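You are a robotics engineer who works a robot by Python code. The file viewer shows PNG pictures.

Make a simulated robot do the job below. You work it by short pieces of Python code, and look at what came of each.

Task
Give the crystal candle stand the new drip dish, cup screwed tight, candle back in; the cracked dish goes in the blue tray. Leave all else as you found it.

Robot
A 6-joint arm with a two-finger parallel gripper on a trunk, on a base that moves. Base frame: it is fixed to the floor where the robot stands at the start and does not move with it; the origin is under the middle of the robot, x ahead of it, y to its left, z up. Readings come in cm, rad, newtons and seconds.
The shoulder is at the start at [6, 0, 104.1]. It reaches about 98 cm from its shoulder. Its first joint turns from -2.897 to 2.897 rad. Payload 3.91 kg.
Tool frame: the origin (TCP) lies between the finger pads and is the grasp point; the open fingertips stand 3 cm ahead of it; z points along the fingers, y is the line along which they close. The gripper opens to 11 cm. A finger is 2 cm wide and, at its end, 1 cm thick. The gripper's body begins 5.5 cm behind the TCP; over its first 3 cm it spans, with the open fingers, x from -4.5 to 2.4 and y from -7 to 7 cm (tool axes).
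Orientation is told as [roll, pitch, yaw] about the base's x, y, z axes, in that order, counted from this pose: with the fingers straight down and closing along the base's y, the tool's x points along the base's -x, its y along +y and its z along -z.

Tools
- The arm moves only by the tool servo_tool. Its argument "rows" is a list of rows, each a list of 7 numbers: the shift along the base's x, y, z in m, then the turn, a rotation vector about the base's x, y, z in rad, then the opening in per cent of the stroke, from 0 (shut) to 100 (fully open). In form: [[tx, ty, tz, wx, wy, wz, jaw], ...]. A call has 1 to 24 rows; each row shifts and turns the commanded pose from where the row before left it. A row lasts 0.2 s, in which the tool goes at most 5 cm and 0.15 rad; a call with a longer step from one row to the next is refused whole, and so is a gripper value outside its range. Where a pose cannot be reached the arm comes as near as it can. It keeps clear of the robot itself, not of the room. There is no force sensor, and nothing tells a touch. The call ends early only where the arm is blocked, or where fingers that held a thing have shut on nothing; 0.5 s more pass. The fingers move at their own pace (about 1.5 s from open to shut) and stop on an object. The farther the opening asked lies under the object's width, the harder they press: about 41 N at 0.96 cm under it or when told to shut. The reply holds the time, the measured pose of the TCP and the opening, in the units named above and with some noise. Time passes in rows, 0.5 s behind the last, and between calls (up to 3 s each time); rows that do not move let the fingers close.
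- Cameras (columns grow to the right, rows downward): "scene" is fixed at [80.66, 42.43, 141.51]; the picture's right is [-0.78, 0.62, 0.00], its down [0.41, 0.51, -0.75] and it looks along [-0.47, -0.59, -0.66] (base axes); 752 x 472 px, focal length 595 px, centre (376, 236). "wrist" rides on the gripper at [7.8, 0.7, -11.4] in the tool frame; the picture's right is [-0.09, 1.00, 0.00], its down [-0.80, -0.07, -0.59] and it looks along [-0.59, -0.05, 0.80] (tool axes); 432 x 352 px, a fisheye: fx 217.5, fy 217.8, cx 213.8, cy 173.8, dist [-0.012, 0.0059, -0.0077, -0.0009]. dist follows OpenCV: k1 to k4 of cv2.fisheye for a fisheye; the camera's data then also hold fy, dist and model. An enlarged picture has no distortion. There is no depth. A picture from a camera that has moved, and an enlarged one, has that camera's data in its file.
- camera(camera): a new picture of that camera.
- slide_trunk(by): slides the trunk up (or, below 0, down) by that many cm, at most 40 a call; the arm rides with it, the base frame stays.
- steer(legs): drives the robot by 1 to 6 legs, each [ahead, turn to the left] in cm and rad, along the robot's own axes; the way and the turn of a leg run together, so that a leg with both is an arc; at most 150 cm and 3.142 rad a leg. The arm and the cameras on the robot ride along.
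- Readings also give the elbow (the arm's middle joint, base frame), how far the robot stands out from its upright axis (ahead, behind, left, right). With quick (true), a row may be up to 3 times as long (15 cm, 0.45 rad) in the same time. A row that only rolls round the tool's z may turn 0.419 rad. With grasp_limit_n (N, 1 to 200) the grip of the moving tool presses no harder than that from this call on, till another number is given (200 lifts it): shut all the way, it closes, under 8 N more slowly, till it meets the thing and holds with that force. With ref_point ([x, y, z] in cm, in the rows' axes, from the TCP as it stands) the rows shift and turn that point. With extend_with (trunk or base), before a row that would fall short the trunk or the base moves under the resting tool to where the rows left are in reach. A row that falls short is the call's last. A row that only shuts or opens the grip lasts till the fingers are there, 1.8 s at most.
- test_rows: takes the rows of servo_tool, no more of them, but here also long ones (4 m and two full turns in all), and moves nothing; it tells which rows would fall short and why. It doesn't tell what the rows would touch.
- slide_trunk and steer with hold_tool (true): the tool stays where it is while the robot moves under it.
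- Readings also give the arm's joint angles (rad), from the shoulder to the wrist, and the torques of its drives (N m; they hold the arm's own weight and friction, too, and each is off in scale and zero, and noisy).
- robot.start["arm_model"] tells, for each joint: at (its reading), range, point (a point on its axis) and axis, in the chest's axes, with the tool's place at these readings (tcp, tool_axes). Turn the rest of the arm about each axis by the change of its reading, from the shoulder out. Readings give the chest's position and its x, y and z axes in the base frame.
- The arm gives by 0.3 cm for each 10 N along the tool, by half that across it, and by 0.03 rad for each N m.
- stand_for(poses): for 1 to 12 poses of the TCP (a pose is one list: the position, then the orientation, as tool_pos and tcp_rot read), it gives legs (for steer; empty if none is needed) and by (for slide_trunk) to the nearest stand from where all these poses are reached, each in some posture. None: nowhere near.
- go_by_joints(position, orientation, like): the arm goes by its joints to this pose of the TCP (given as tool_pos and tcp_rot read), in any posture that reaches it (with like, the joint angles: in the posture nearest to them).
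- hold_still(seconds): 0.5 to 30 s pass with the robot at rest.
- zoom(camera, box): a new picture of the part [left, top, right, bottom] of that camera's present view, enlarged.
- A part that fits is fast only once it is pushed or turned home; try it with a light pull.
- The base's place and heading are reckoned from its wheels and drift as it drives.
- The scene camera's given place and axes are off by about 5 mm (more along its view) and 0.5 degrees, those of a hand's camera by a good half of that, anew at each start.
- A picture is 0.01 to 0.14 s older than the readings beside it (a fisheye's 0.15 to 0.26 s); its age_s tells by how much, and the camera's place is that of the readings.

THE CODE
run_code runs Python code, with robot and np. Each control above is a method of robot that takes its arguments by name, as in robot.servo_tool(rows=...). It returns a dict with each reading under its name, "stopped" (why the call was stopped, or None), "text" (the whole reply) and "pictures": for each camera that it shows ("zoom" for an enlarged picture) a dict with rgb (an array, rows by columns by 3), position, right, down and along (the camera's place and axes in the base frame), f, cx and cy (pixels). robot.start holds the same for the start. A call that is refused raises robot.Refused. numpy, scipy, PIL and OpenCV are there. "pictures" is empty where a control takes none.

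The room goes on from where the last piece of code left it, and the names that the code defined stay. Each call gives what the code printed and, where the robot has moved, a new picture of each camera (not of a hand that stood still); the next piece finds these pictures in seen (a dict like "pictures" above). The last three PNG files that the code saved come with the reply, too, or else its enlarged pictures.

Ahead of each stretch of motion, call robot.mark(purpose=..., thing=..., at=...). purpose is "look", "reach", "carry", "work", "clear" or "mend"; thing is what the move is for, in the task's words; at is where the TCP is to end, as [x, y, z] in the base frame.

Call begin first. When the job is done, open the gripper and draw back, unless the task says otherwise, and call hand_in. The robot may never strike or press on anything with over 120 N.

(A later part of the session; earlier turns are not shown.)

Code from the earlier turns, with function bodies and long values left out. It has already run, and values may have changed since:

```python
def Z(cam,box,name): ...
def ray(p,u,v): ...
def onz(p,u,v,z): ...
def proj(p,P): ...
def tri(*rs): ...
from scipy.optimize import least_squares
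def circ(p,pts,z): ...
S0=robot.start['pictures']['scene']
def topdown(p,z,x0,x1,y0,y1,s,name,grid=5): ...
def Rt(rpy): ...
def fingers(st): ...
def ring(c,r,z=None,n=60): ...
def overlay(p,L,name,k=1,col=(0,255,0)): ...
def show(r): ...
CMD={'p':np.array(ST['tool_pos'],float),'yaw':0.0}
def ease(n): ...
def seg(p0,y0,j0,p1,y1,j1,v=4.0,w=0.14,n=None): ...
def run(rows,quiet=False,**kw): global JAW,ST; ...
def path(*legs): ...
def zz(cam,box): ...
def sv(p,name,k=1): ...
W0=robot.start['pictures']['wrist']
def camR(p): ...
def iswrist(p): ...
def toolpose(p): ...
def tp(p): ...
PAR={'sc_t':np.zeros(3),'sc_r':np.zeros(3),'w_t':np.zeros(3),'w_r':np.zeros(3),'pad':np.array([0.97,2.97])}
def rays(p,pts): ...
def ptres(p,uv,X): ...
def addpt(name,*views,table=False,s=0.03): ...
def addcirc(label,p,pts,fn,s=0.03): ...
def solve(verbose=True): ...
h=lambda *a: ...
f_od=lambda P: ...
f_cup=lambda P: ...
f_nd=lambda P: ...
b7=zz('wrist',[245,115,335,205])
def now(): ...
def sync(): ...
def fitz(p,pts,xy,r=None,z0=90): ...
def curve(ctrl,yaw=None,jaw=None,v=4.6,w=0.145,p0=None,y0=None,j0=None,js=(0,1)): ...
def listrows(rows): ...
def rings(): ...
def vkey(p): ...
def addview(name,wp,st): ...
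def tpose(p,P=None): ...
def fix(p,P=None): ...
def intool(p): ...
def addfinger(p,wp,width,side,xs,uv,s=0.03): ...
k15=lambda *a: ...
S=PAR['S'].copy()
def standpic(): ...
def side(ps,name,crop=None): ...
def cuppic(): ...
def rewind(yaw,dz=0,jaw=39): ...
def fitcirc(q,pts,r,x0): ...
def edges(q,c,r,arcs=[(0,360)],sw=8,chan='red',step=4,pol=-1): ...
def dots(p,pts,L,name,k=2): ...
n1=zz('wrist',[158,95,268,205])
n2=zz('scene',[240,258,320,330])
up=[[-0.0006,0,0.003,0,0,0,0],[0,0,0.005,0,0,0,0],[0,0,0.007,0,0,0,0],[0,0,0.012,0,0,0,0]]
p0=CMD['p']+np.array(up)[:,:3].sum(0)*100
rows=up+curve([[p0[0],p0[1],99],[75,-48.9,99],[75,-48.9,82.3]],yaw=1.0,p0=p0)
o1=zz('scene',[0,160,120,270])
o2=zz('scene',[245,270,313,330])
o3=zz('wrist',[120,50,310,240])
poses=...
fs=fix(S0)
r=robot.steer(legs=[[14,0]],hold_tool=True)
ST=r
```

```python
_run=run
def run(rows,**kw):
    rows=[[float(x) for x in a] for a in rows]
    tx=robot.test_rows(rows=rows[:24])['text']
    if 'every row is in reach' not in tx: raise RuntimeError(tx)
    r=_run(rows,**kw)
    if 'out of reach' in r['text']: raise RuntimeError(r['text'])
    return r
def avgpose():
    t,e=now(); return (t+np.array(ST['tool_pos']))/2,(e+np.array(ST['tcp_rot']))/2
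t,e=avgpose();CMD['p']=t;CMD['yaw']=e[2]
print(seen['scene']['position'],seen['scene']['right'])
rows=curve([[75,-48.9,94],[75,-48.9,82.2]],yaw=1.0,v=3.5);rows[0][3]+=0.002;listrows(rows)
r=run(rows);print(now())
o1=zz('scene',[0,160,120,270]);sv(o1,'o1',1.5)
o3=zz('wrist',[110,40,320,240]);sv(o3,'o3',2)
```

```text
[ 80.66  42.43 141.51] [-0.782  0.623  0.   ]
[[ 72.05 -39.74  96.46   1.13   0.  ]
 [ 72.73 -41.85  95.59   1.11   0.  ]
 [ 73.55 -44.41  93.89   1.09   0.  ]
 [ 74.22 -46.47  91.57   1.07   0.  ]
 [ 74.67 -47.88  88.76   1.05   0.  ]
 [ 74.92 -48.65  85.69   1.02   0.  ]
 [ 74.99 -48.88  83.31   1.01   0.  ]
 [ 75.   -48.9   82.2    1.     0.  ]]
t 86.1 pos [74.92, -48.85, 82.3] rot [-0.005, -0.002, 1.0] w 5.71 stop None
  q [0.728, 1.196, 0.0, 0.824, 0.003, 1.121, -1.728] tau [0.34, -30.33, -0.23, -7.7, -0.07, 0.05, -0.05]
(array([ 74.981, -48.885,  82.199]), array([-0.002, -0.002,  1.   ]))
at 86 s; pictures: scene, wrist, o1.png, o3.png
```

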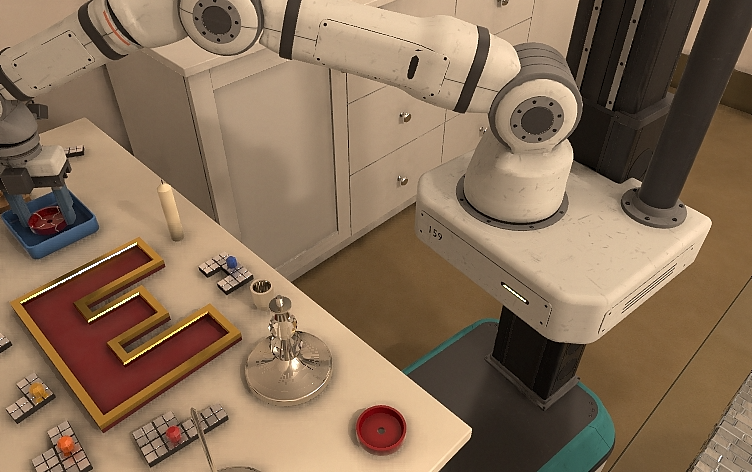

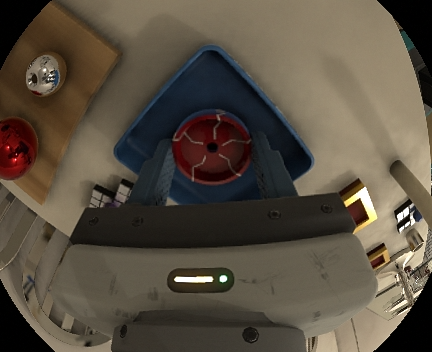

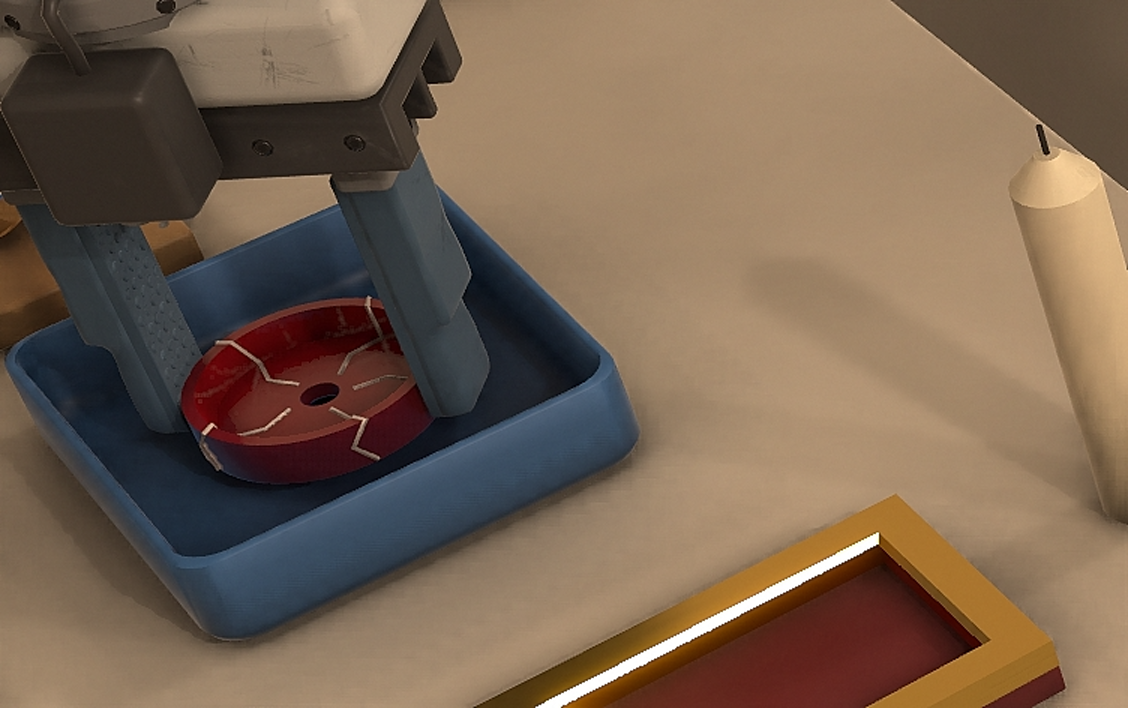

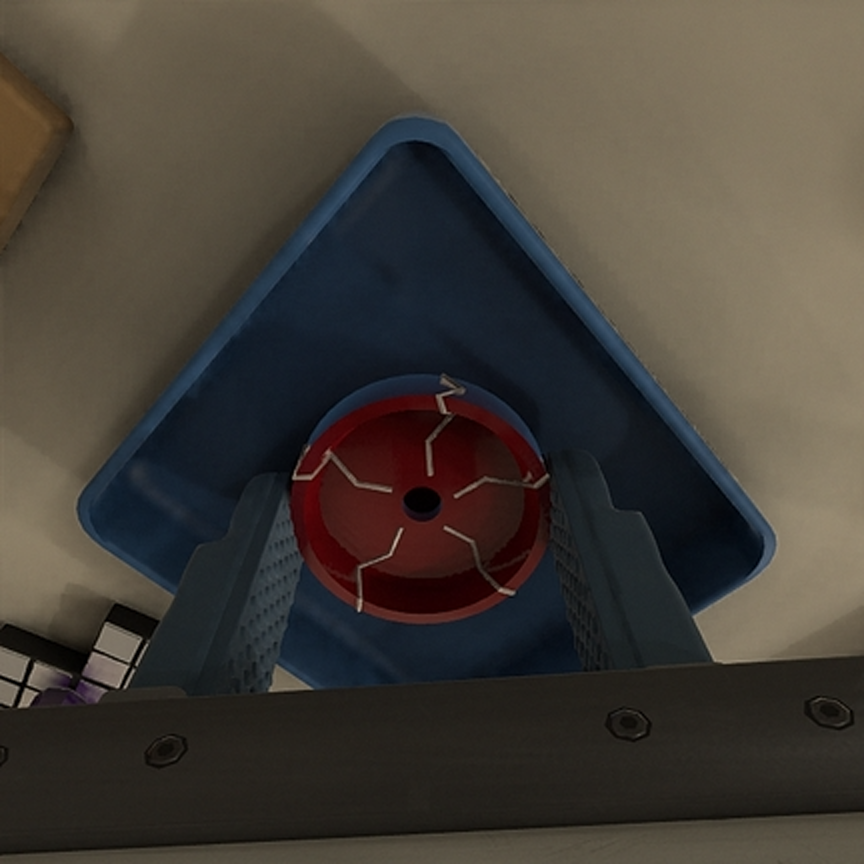

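```python
r=run(path(dict(p=CMD['p']+[0,0,-0.8],n=3)));print(now())
```

```text
t 86.9 pos [74.82, -48.84, 81.68] rot [-0.005, -0.002, 1.0] w 5.71 stop None
  q [0.728, 1.203, 0.0, 0.826, 0.003, 1.11, -1.728] tau [0.27, -26.62, 0.01, -6.86, -0.04, 0.17, -0.01]
(array([ 74.906, -48.89 ,  81.662]), array([-0.004, -0.002,  0.999]))
at 87 s; pictures: scene, wrist
```

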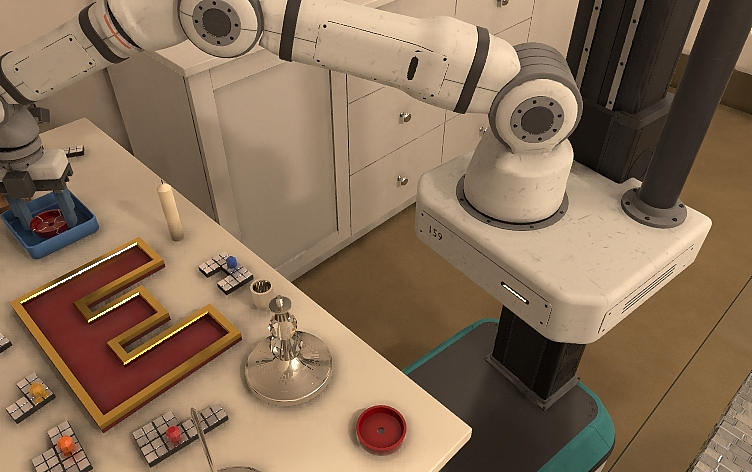

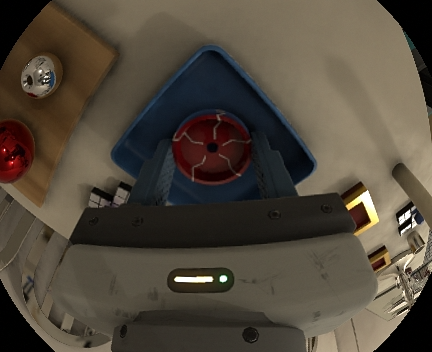

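```python
robot.mark(purpose='clear',thing='cracked dish',at=[75,-48.9,86])
r=run([[0,0,0.0015,0,0,0,0],[0,0,0,0,0,0,63]])
robot.mark(purpose='reach',thing='new drip dish',at=[56.11,13.79,81.25])
up=[[0,0,0.012,0,0,0,63],[0,0,0.028,0,0,0,63]]
N=PAR['N'][:2]
rows=up+curve([[74.5,-47,101],[*N,102],[*N,95],[*N,84.5]],yaw=1.1,jaw=72,p0=CMD['p']+[0,0,4],v=4.9);rows[5][3]+=0.002;listrows(rows)
a=CMD['p']+np.cumsum(np.array(rows)[:,:3],0)*100
assert a[np.hypot(*(a[:,:2]-S).T)<8,2].min()>97.5
r=run(rows);print(now())
p1=zz('wrist',[163,90,263,190]);q=intool(p1);E=edges(q,[0,0,5.3],2.952,sw=14);c,sd=fitcirc(q,E,2.952,[0,0,5.3]);E=edges(q,c,2.952,sw=4);c,sd=fitcirc(q,E,2.952,c);print(c,sd);dots(q,E,[ring(c,2.952)],'p1')
p2=zz('scene',[325,365,435,465]);overlay(fix(p2),fingers(ST)+[ring(PAR['N'],2.952)],'p2',1.5)
```

```text
t 87.8 pos [74.83, -48.84, 81.63] rot [-0.005, -0.002, 1.0] w 6.91 stop None
  q [0.728, 1.204, 0.0, 0.826, 0.003, 1.11, -1.728] tau [0.61, -29.76, -0.47, -8.1, 0.0, 0.04, -0.03]
[[ 75.   -48.9   82.75   1.    63.  ]
 [ 75.   -48.9   85.55   1.    63.  ]
 [ 74.92 -48.61  87.2    1.    63.17]
 [ 74.55 -47.35  90.53   1.01  63.54]
 [ 73.7  -44.45  94.21   1.01  64.04]
 [ 72.56 -40.65  96.86   1.02  64.53]
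 [ 71.29 -36.42  98.69   1.02  65.03]
 [ 69.95 -31.99  99.92   1.03  65.52]
 [ 68.59 -27.48 100.72   1.03  66.02]
 [ 67.22 -22.92 101.21   1.04  66.51]
 [ 65.83 -18.35 101.46   1.04  67.01]
 [ 64.45 -13.77 101.54   1.05  67.5 ]
 [ 63.06  -9.19 101.56   1.06  67.99]
 [ 61.68  -4.61 101.52   1.06  68.49]
 [ 60.29  -0.03 101.4    1.07  68.98]
 [ 58.91   4.55 101.14   1.07  69.48]
 [ 57.53   9.1  100.63   1.08  69.97]
 [ 56.22  13.43  99.22   1.08  70.47]
 [ 56.11  13.79  94.55   1.09  70.96]
 [ 56.11  13.79  89.76   1.09  71.46]
 [ 56.11  13.79  86.17   1.1   71.83]
 [ 56.11  13.79  84.5    1.1   72.  ]]
t 92.8 pos [56.01, 13.84, 84.56] rot [0.002, -0.003, 1.101] w 7.82 stop None
  q [-0.363, 0.475, 0.0, 2.292, 0.005, 0.374, -0.742] tau [0.49, -16.4, -0.34, -3.6, -0.01, 0.19, -0.02]
(array([56.146, 13.853, 84.555]), array([-0.003, -0.003,  1.102]))
[ 0.065 -0.004  5.061] 0.054
at 93 s; pictures: scene, wrist, p1.png, p2.png
```

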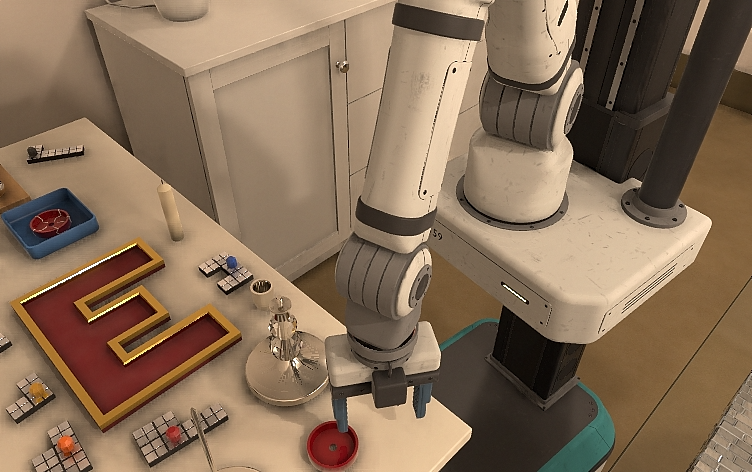

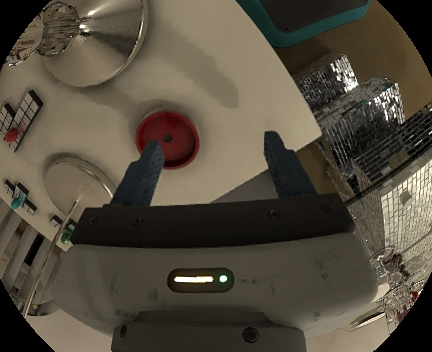

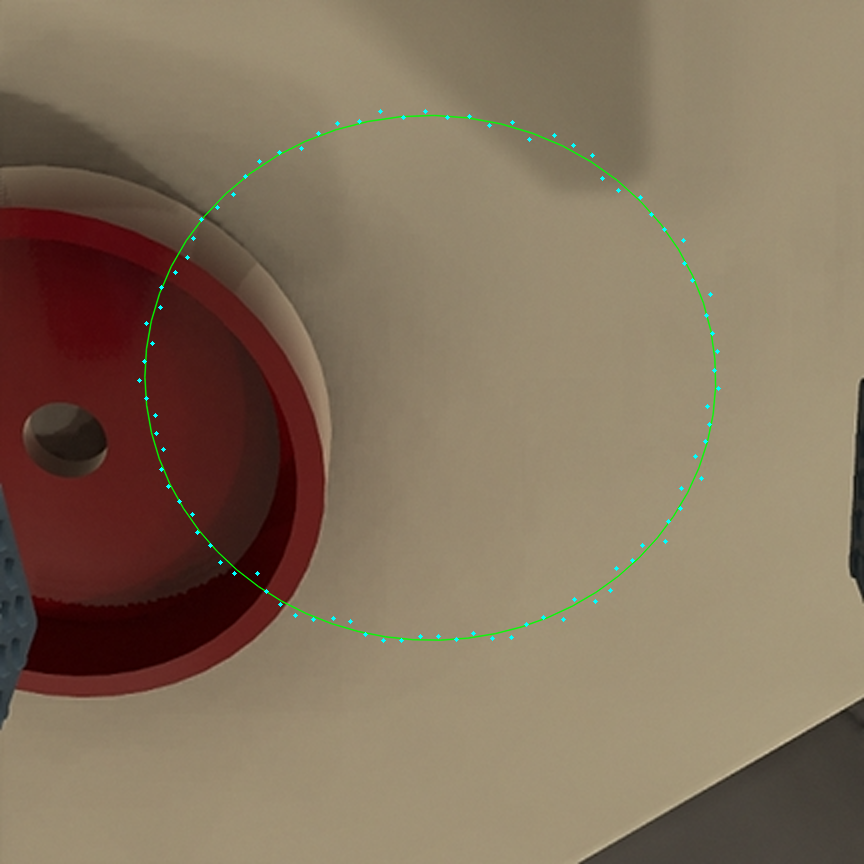

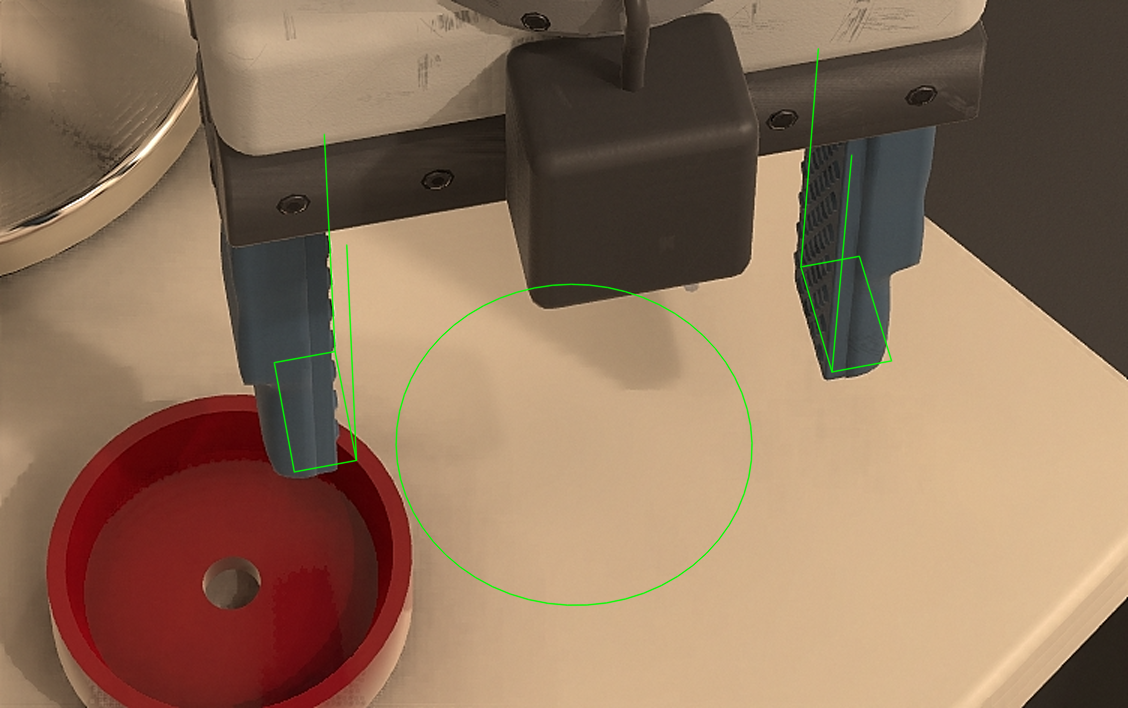

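```python
def finddish():
    p=zz('scene',[290,405,380,472]);q=fix(p)
    im=p['rgb'].astype(float);m=((im[...,0]-im[...,1])/(im.sum(2)+15))>0.25
    v,u=np.nonzero(m);c=onz(q,u.mean(),v.mean(),79.24)
    for sw in (20,5):
        E=edges(q,c,2.952,[(0,170),(290,360)],sw=sw);o,d=rays(q,E);Q=o+d*((79.24-o[2])/d[:,2])[:,None]
        s=least_squares(lambda a:np.hypot(Q[:,0]-a[0],Q[:,1]-a[1])-2.93,c[:2],loss='cauchy',f_scale=0.03);c=np.r_[s.x,79.24]
    dots(q,E,[ring(c,2.93)],'p3',1);return c
print(finddish())
ST=robot.hold_still(seconds=0.5);show(ST);print(now())
cN=finddish();print(cN)
o4=zz('scene',[245,270,313,330]);side([o2,o4],'o4',(130,560))
p4=zz('wrist',[118,88,218,188]);q=fix(p4);E=edges(q,cN,2.952,[(90,340)],sw=14);c,sd=fitcirc(q,E,2.94,cN);print(c,sd,circ(q,E,79.24));dots(q,E,[ring(cN,2.94)],'p4')
```

```text
[61.826 11.972 79.24 ]
t 93.3 pos [56.02, 13.84, 84.58] rot [0.002, -0.002, 1.101] w 7.82 stop None
  q [-0.363, 0.473, 0.0, 2.292, 0.005, 0.375, -0.742] tau [0.54, -16.24, -0.13, -4.03, 0.02, 0.14, -0.04]
(array([56.143, 13.852, 84.563]), array([-0.003, -0.003,  1.102]))
[62.325 11.812 79.24 ]
[62.66  11.859 78.389] 0.125 (array([62.121, 11.662,  2.783]), np.float64(0.2890098744075025))
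at 93 s; pictures: scene, wrist, p3.png, o4.png, p4.png
```

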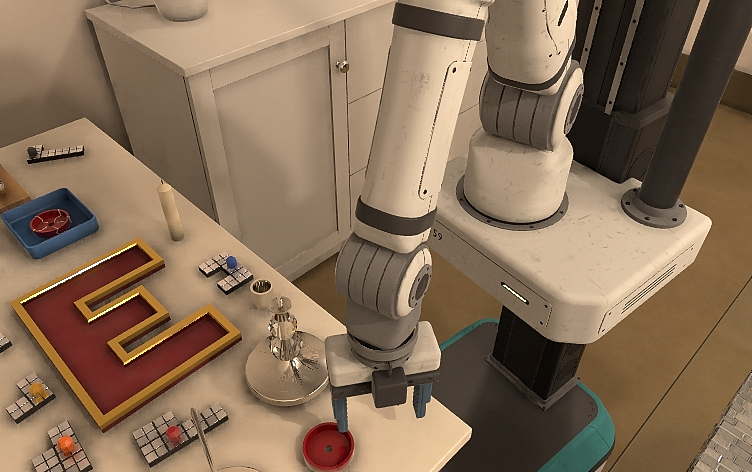

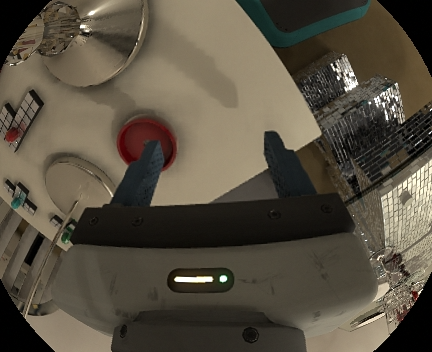

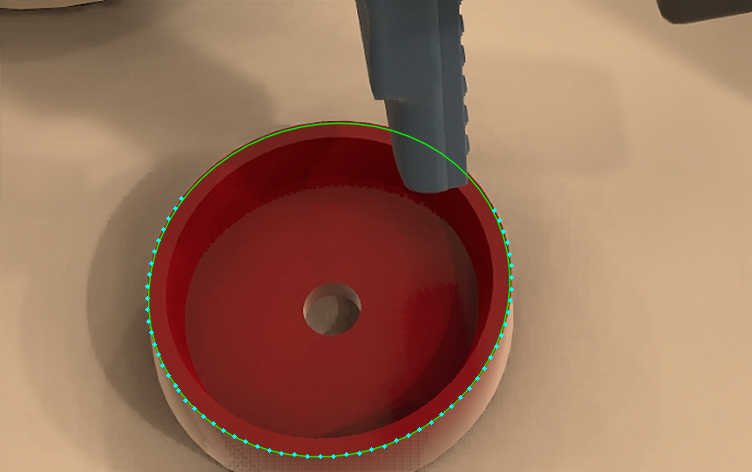

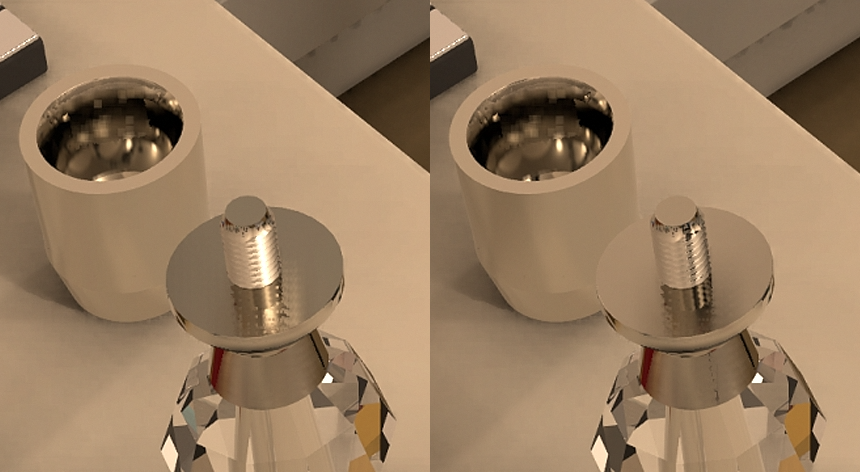

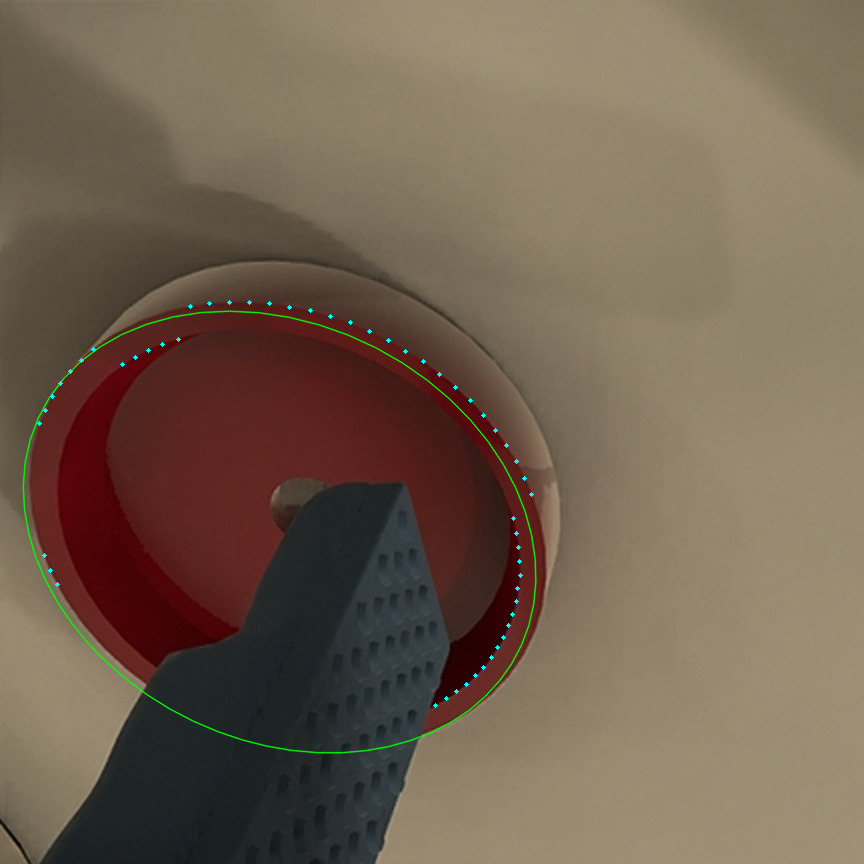

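```python
print('bare rod foot',onz(fix(b7),*h(268,305),79.3))
ST=robot.hold_still(seconds=0.5)
c2=finddish();print(c2)
assert np.linalg.norm(c2-cN)<0.05
t,e=avgpose();print(t,e,CMD)
robot.mark(purpose='reach',thing='new drip dish',at=[62.2,11.7,81.25])
rows=curve([[62.2,11.7,84.5],[62.2,11.7,83.2]],yaw=0.45,v=2.5);rows[0][4]+=0.002
r=run(rows+[[0,0,0,0,0,0,72]]);print(now())
p1=zz('wrist',[158,90,268,200]);q=intool(p1);E=edges(q,[0,0,4],2.952,sw=9);c,sd=fitcirc(q,E,2.952,[0,0,4]);E=edges(q,c,2.952,sw=4);c,sd=fitcirc(q,E,2.952,c);print(c,sd);dots(q,E,[ring(c,2.952),ring([0,0,3.96],2.952)],'p1')
p2=zz('scene',[275,372,385,472]);overlay(fix(p2),fingers(ST)+[ring(cN,2.952)],'p2',1.5)
```

```text
bare rod foot [74.542 11.639 79.3  ]
[62.325 11.811 79.24 ]
[56.082 13.846 84.577] [-0.    -0.002  1.101] {'p': array([56.111, 13.791, 84.5  ]), 'yaw': np.float64(1.1)}
t 95.5 pos [62.16, 11.77, 83.26] rot [0.006, 0.0, 0.45] w 7.82 stop None
  q [-0.267, 0.576, 0.0, 2.131, 0.012, 0.436, -0.19] tau [0.83, -17.88, -0.03, -3.91, -0.05, 0.04, -0.09]
(array([62.204, 11.653, 83.271]), array([0.004, 0.001, 0.446]))
[0.01  0.078 4.12 ] 0.004
at 96 s; pictures: scene, wrist, p3.png, p1.png, p2.png
```

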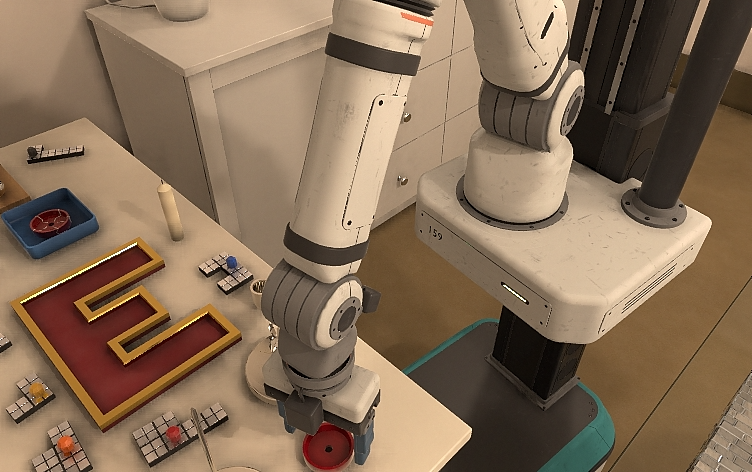

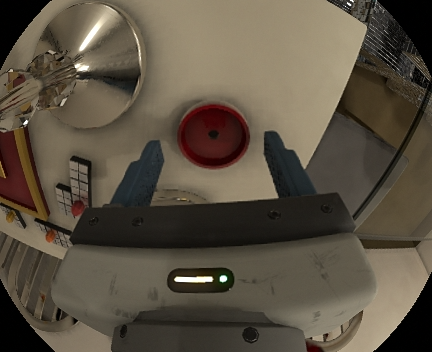

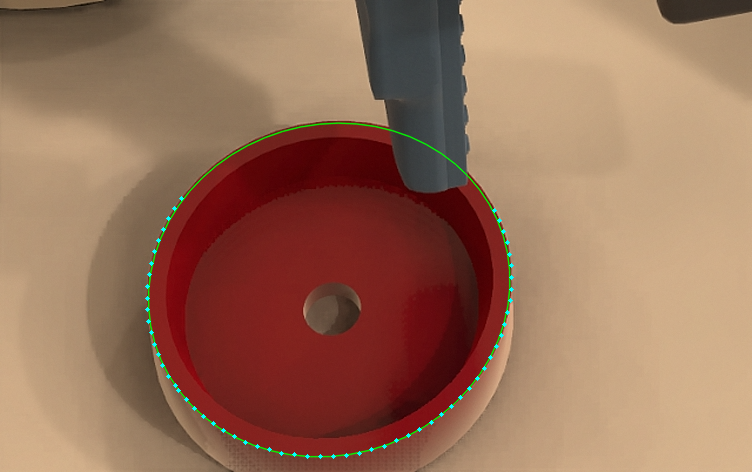

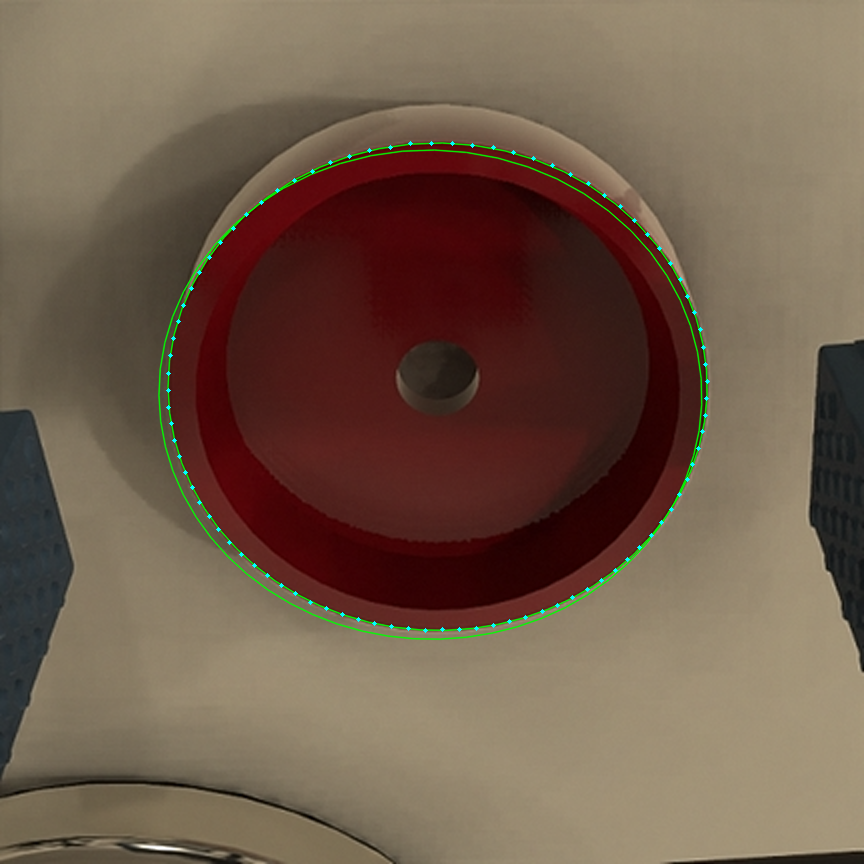

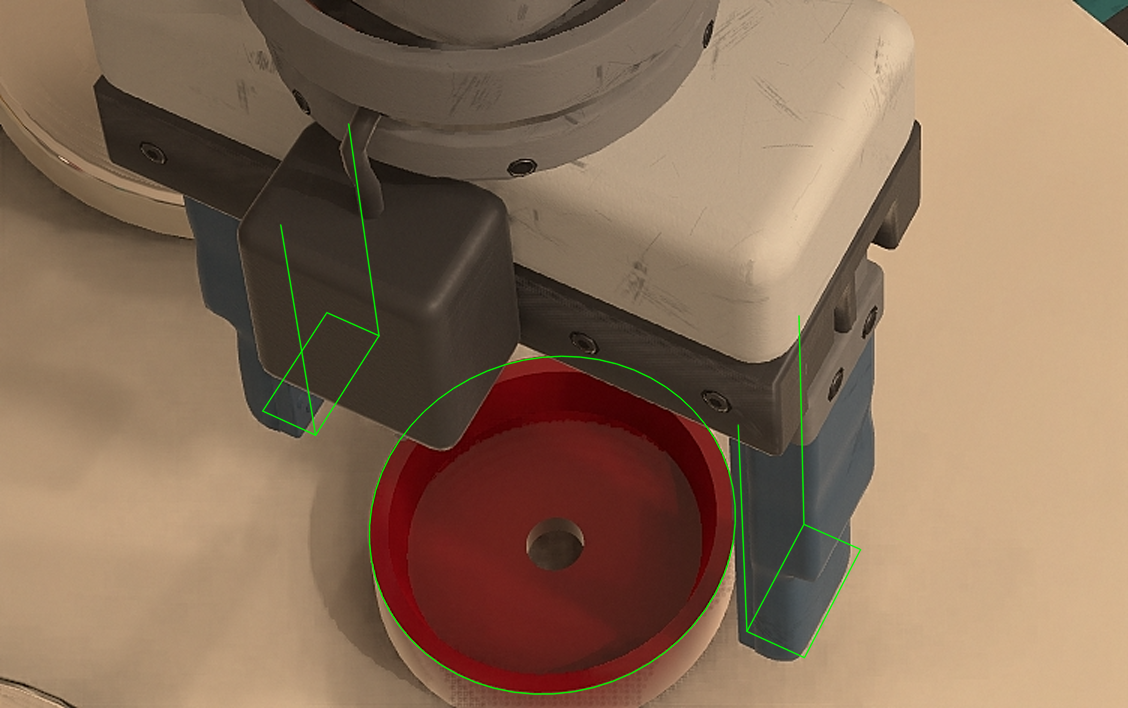

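```python
d=Rt([0,0,0.45])@np.array([0.01,0.078,2.03])
rows=path(dict(p=CMD['p']+d,jaw=64,n=3));rows[0][3]-=0.002
r=run(rows+[[0,0,0,0,0,0,0]],grasp_limit_n=15);print(now(),CMD)
q1=zz('wrist',[158,95,268,205]);q=intool(q1);E=edges(q,[0,0,2.05],2.952,[(-60,60),(125,235)]);cD,sd=fitcirc(q,E,2.952,[0,0,2]);print(cD,sd)
dots(q,E,[ring(cD,2.952)],'q1')
```

```text
t 98.1 pos [62.12, 11.8, 81.24] rot [-0.004, 0.001, 0.449] w 5.82 stop None
  q [-0.272, 0.621, 0.0, 2.133, -0.007, 0.386, -0.169] tau [0.64, -18.31, 0.07, -3.95, 0.07, 0.02, -0.08]
(array([62.046, 11.801, 81.186]), array([-0.003, -0.   ,  0.449])) {'p': array([62.157, 11.766, 81.17 ]), 'yaw': np.float64(0.44999999999999996)}
[ 0.016 -0.01   2.029] 0.004
at 98 s; pictures: scene, wrist, q1.png
```

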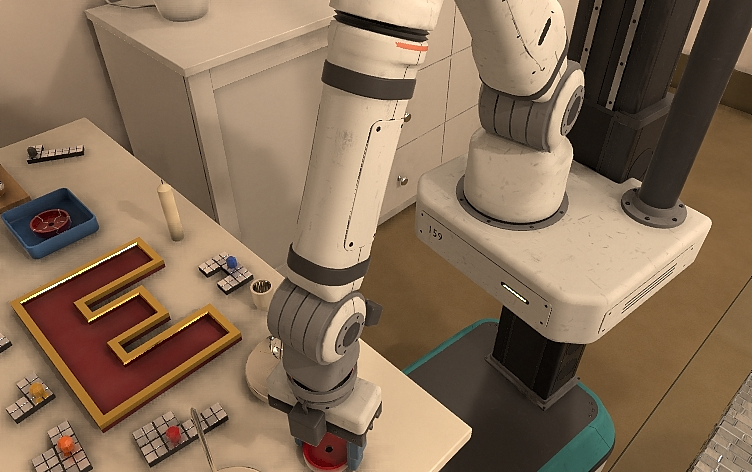

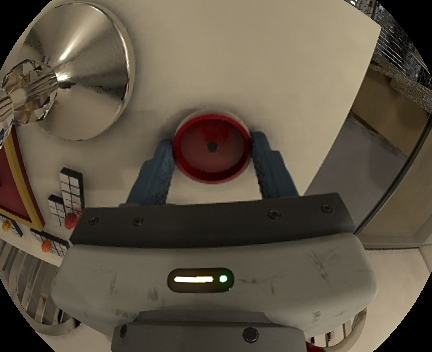

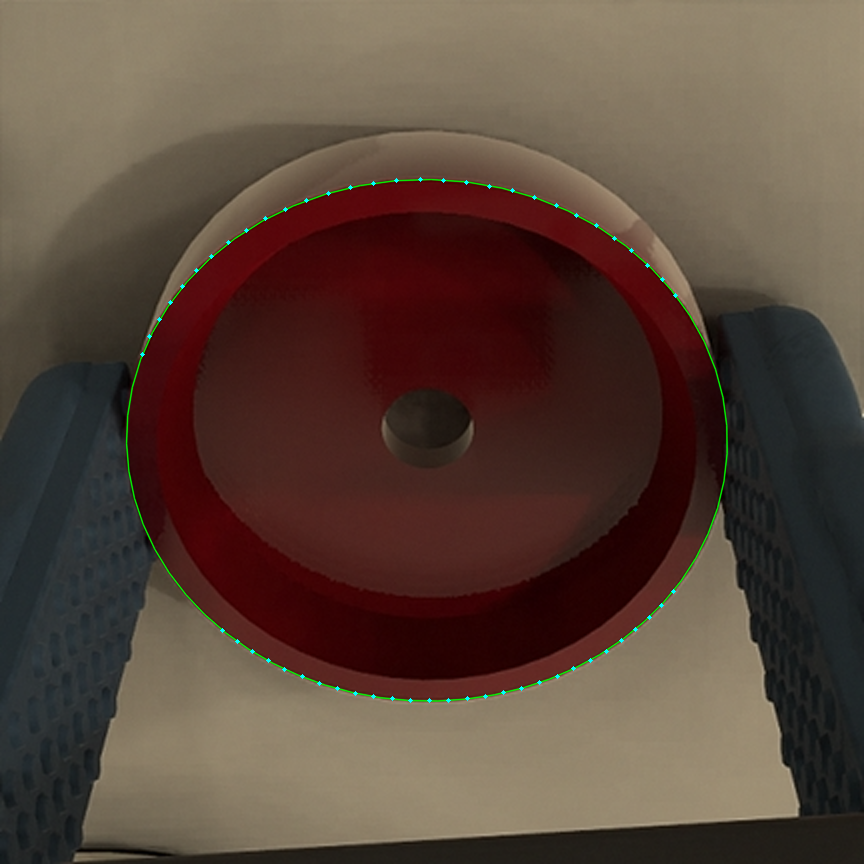

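```python
robot.mark(purpose='carry',thing='new drip dish',at=[59.55,-0.72,93.8])
p0=CMD['p'].copy()
up=[[0,0,0.01,0,0,0,0],[0,0,0.025,0,0,0,0]]
rows=up+curve([[p0[0],p0[1],93],[p0[0],p0[1],98.5],[59.55,-0.72,98.5],[59.55,-0.72,95.5]],yaw=1.4,p0=p0+[0,0,3.5],v=3.8)+[[0]*7];listrows(rows)
r=run(rows);print(now(),CMD)
q2=zz('wrist',[158,95,268,205]);q=intool(q2);E=edges(q,cD,2.952,[(-60,60),(125,235)]);c,sd=fitcirc(q,E,2.952,[0,0,2]);print(c,sd)
overlay(q,[ring(c,2.952),ring(c,0.29,95.5-91.93)],'q2',2)
q3=zz('scene',[240,258,320,330]);q=fix(q3);t,e=avgpose();E=edges(q,[*S,t[2]-c[2]],2.952,[(25,130),(215,300)],sw=6);print(t,fitcirc(q,E,2.952,[*S,93.5]),circ(q,E,t[2]-c[2]))
dots(q,E,[ring(S,2.952,t[2]-c[2]),ring(S,.47,t[2]-c[2]-.85)],'q3',1.5)
```

```text
[[62.16 11.77 82.17  0.45  0.  ]
 [62.16 11.77 84.67  0.45  0.  ]
 [62.16 11.77 85.96  0.5   0.  ]
 [62.16 11.77 88.72  0.6   0.  ]
 [62.16 11.77 92.41  0.73  0.  ]
 [62.15 11.74 96.09  0.86  0.  ]
 [61.59  9.04 98.18  0.99  0.  ]
 [60.84  5.45 98.5   1.12  0.  ]
 [60.09  1.88 98.12  1.25  0.  ]
 [59.62 -0.39 96.73  1.35  0.  ]
 [59.55 -0.72 95.5   1.4   0.  ]
 [59.55 -0.72 95.5   1.4   0.  ]]
t 100.7 pos [59.5, -0.77, 95.52] rot [0.001, -0.004, 1.4] w 5.82 stop None
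  q [0.024, 0.241, 0.0, 2.213, 0.007, 0.686, -1.428] tau [0.08, -14.08, 0.09, -6.14, -0.05, 0.01, 0.01]
(array([59.439, -0.709, 95.457]), array([ 0.002, -0.005,  1.401])) {'p': array([59.55, -0.72, 95.5 ]), 'yaw': np.float64(1.4)}
[ 0.015 -0.008  2.03 ] 0.004
[59.47  -0.739 95.489] (array([59.278, -1.593, 92.391]), 0.109) (array([59.72 , -0.679,  2.928]), np.float64(0.20944289445313924))
at 101 s; pictures: scene, wrist, q2.png, q3.png
```

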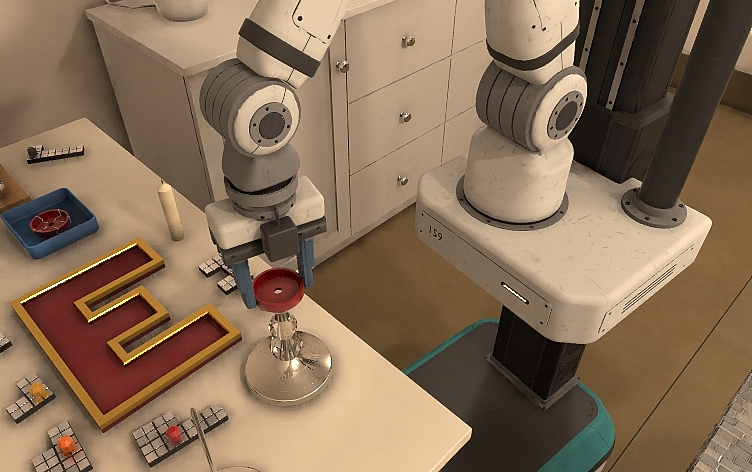

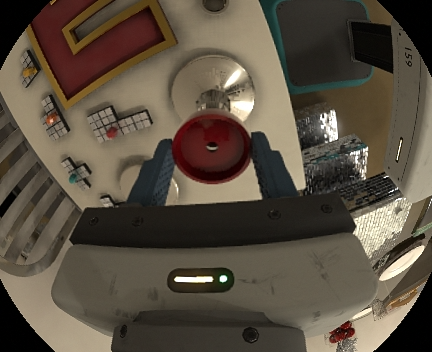

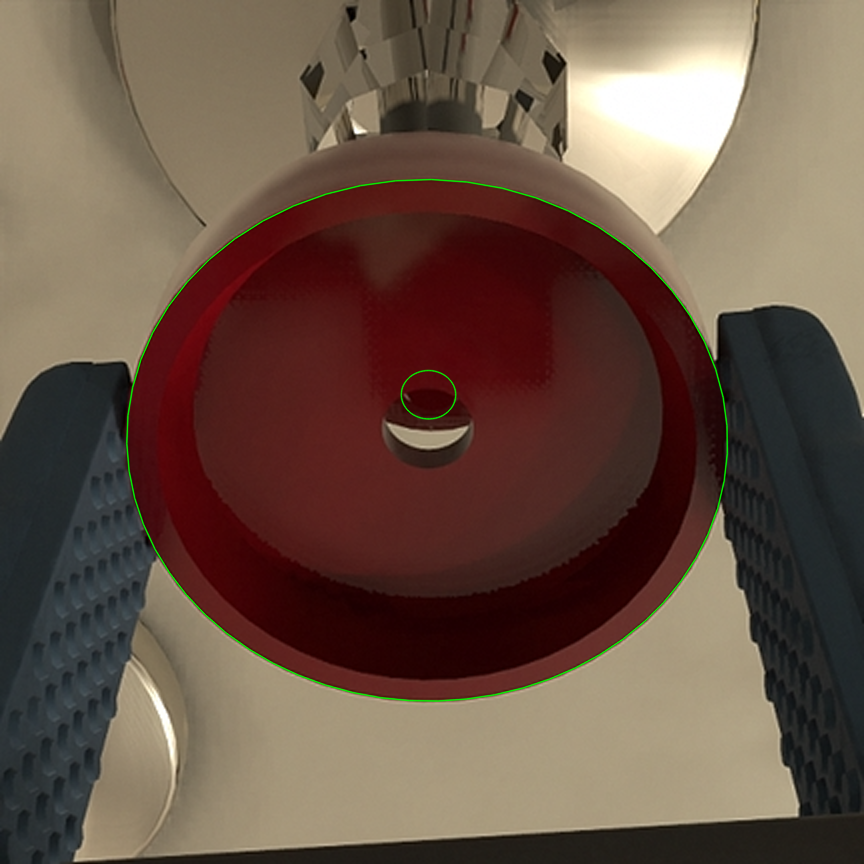

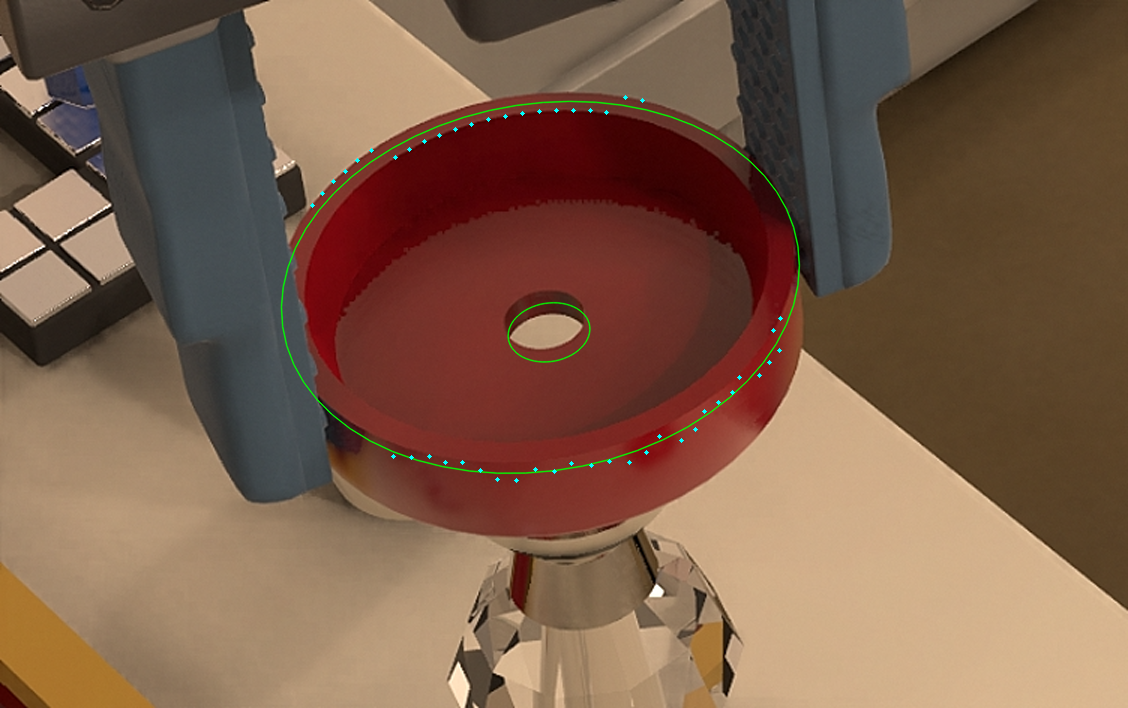

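```python
col=[k15(*a) for a in [(444,415),(470,358),(530,320),(620,312),(680,340),(711,400),(690,455),(640,492),(570,506),(500,494),(455,455)]]
print('collar',circ(fix(o2),col,90.59),fitz(o2,col,S,None,90.6)[0])
o,d=ray(fix(o2),*k15(563,317));zr=least_squares(lambda z:(o+d*(z[0]-o[2])/d[2])[:2]-S,[92]);print('rod top',zr.x,zr.fun)
o,d=ray(intool(q2),*h(428,428));zh=least_squares(lambda z:(o+d*(z[0]-o[2])/d[2])[:2]-c[:2],[3]);print('hole in tool',zh.x,zh.fun)
cc,_=circ(fix(o2),col,90.59)
R=Rt(e)
def f(t):
    r1=ptres(fix(q3),k15(545,320),t+R@np.r_[c[:2],zh.x[0]])
    xd=R[:,0];P=np.r_[cc[:2],90.59]-cc[2]*np.r_[xd[:2],0]
    r2=ptres(intool(q2),h(436,430.5),R.T@(P-t))
    return np.r_[r1,r2*[0.1,1]]
s=least_squares(f,t);print(s.x,s.fun,'S',S,'hole',s.x+R@np.r_[c[:2],3.2])
q4=zz('wrist',[163,45,263,145]);q=intool(q4);Q=dict(q);Q['position']=s.x+R@q['position']
for k in ('right','down','along'):Q[k]=R@q[k]
overlay(Q,[ring(S,5.594,78.02),ring(S,5.594,78.8),np.array([[*S,78],[*S,92]])],'q4',2)
```

```text
collar (array([59.735, -0.605,  1.303]), np.float64(0.02756997366438152)) [90.464  1.307]
rod top [91.768] [ 0.033 -0.016]
hole in tool [2.857] [-0.     0.001]
[59.717 -0.644 95.75 ] [-0.     0.    -0.004 -0.   ] S [59.666 -0.702] hole [59.719 -0.646 92.55 ]
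at 101 s; pictures: q4.png
```

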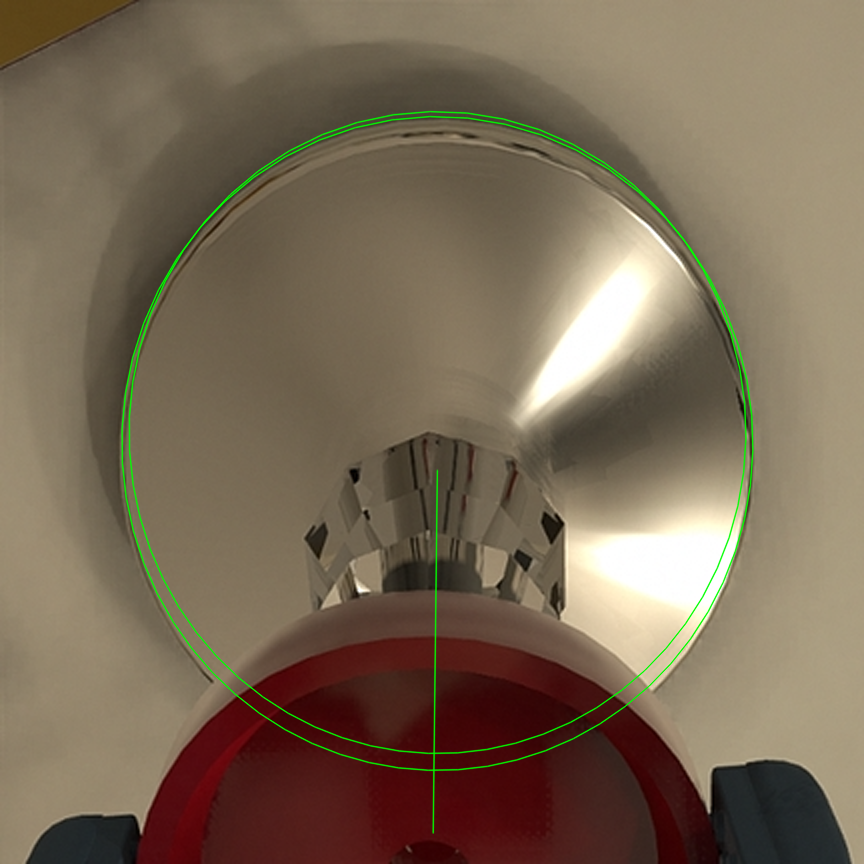

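```python
r=run(path(dict(p=CMD['p']+[0.015,0.03,-1.0],n=4)));print(now(),CMD)
q5=zz('wrist',[183,118,243,178]);sv(q5,'q5',2)
q6=zz('scene',[240,258,320,330]);sv(q6,'q6',1.5)
```

```text
t 101.9 pos [59.44, -0.62, 94.52] rot [0.0, -0.005, 1.397] w 5.82 stop None
  q [0.019, 0.26, 0.0, 2.222, 0.005, 0.66, -1.419] tau [0.57, -13.52, -0.31, -5.88, 0.01, 0.04, -0.08]
(array([59.627, -0.618, 94.536]), array([ 0.   , -0.003,  1.397])) {'p': array([59.565, -0.69 , 94.5  ]), 'yaw': np.float64(1.4)}
at 102 s; pictures: scene, wrist, q5.png, q6.png
```

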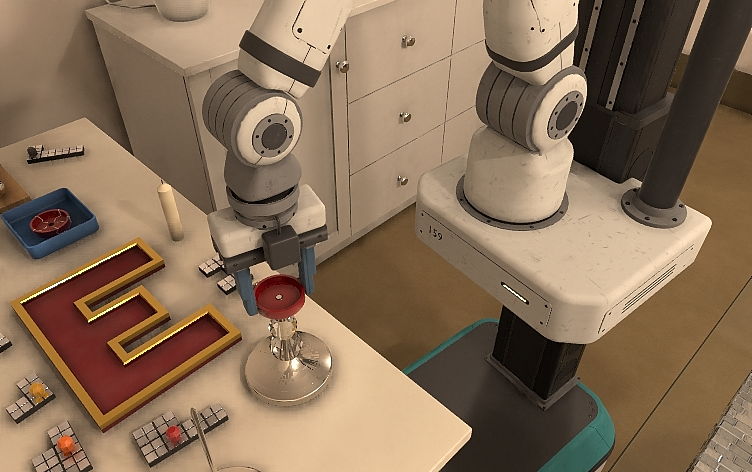

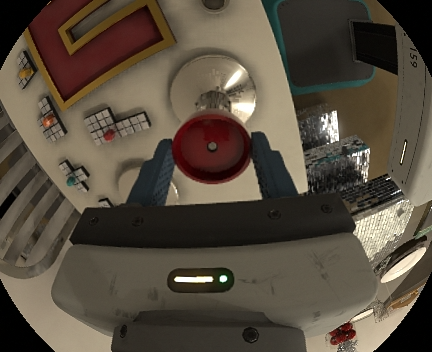

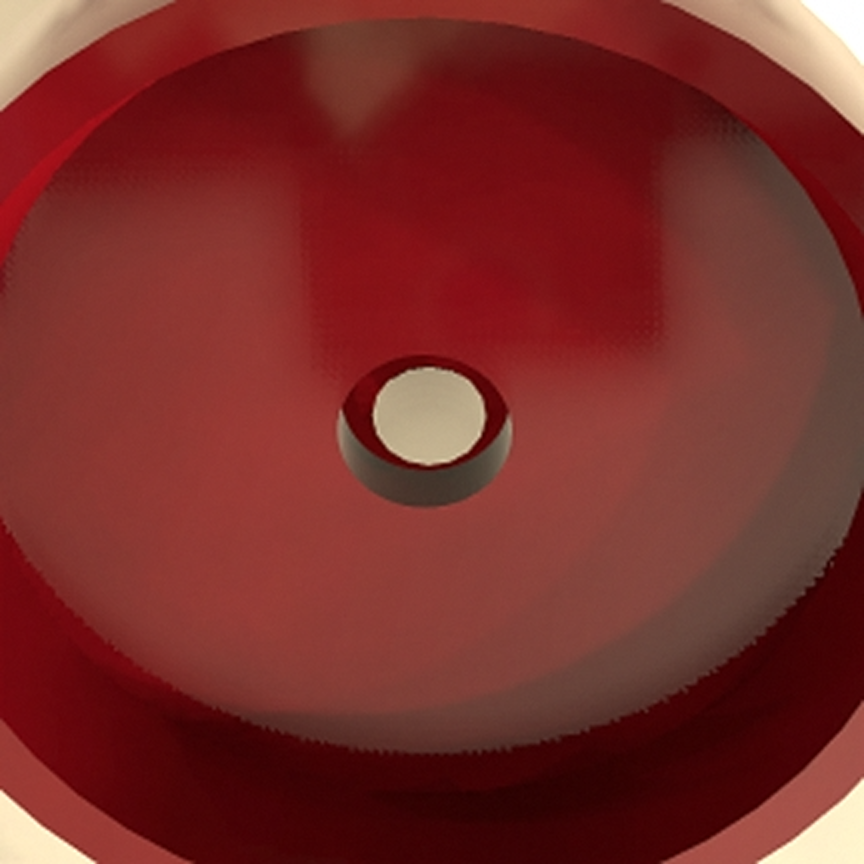

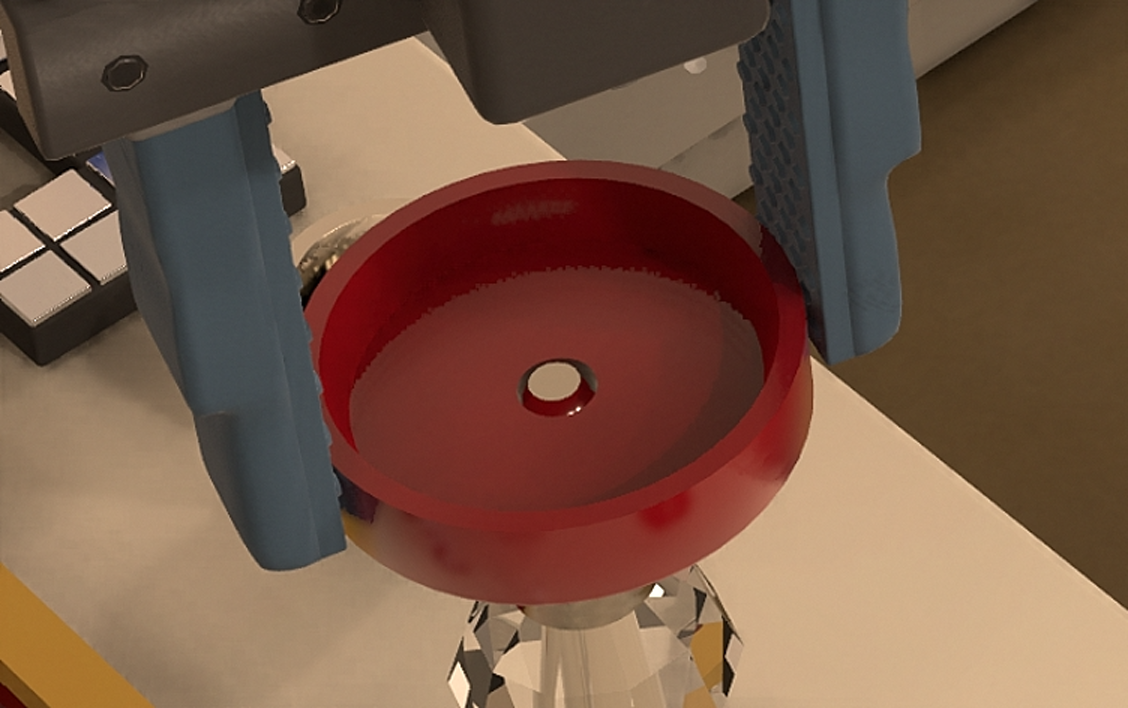

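```python
r=run([[0,-0.0007,-0.002,0,0,0,0],[0,0,-0.0035,0,0,0,0],[0,0,-0.0035,0,0,0,0],[0,0,-0.0015,0,0,0,0]]);print(now(),CMD)
q5=zz('wrist',[158,95,268,205]);side([n1,q5],'q5')
q6=zz('scene',[240,258,320,330]);side([n2,q6],'q6',(130,630))
```

```text
t 102.9 pos [59.37, -0.7, 93.65] rot [0.0, -0.005, 1.397] w 5.82 stop None
  q [0.021, 0.278, 0.0, 2.227, 0.005, 0.637, -1.421] tau [0.03, -11.04, -0.32, -4.42, -0.05, -0.2, 0.06]
(array([59.604, -0.637, 93.743]), array([-0.002, -0.003,  1.398])) {'p': array([59.565, -0.76 , 93.45 ]), 'yaw': np.float64(1.4)}
at 103 s; pictures: scene, wrist, q5.png, q6.png
```

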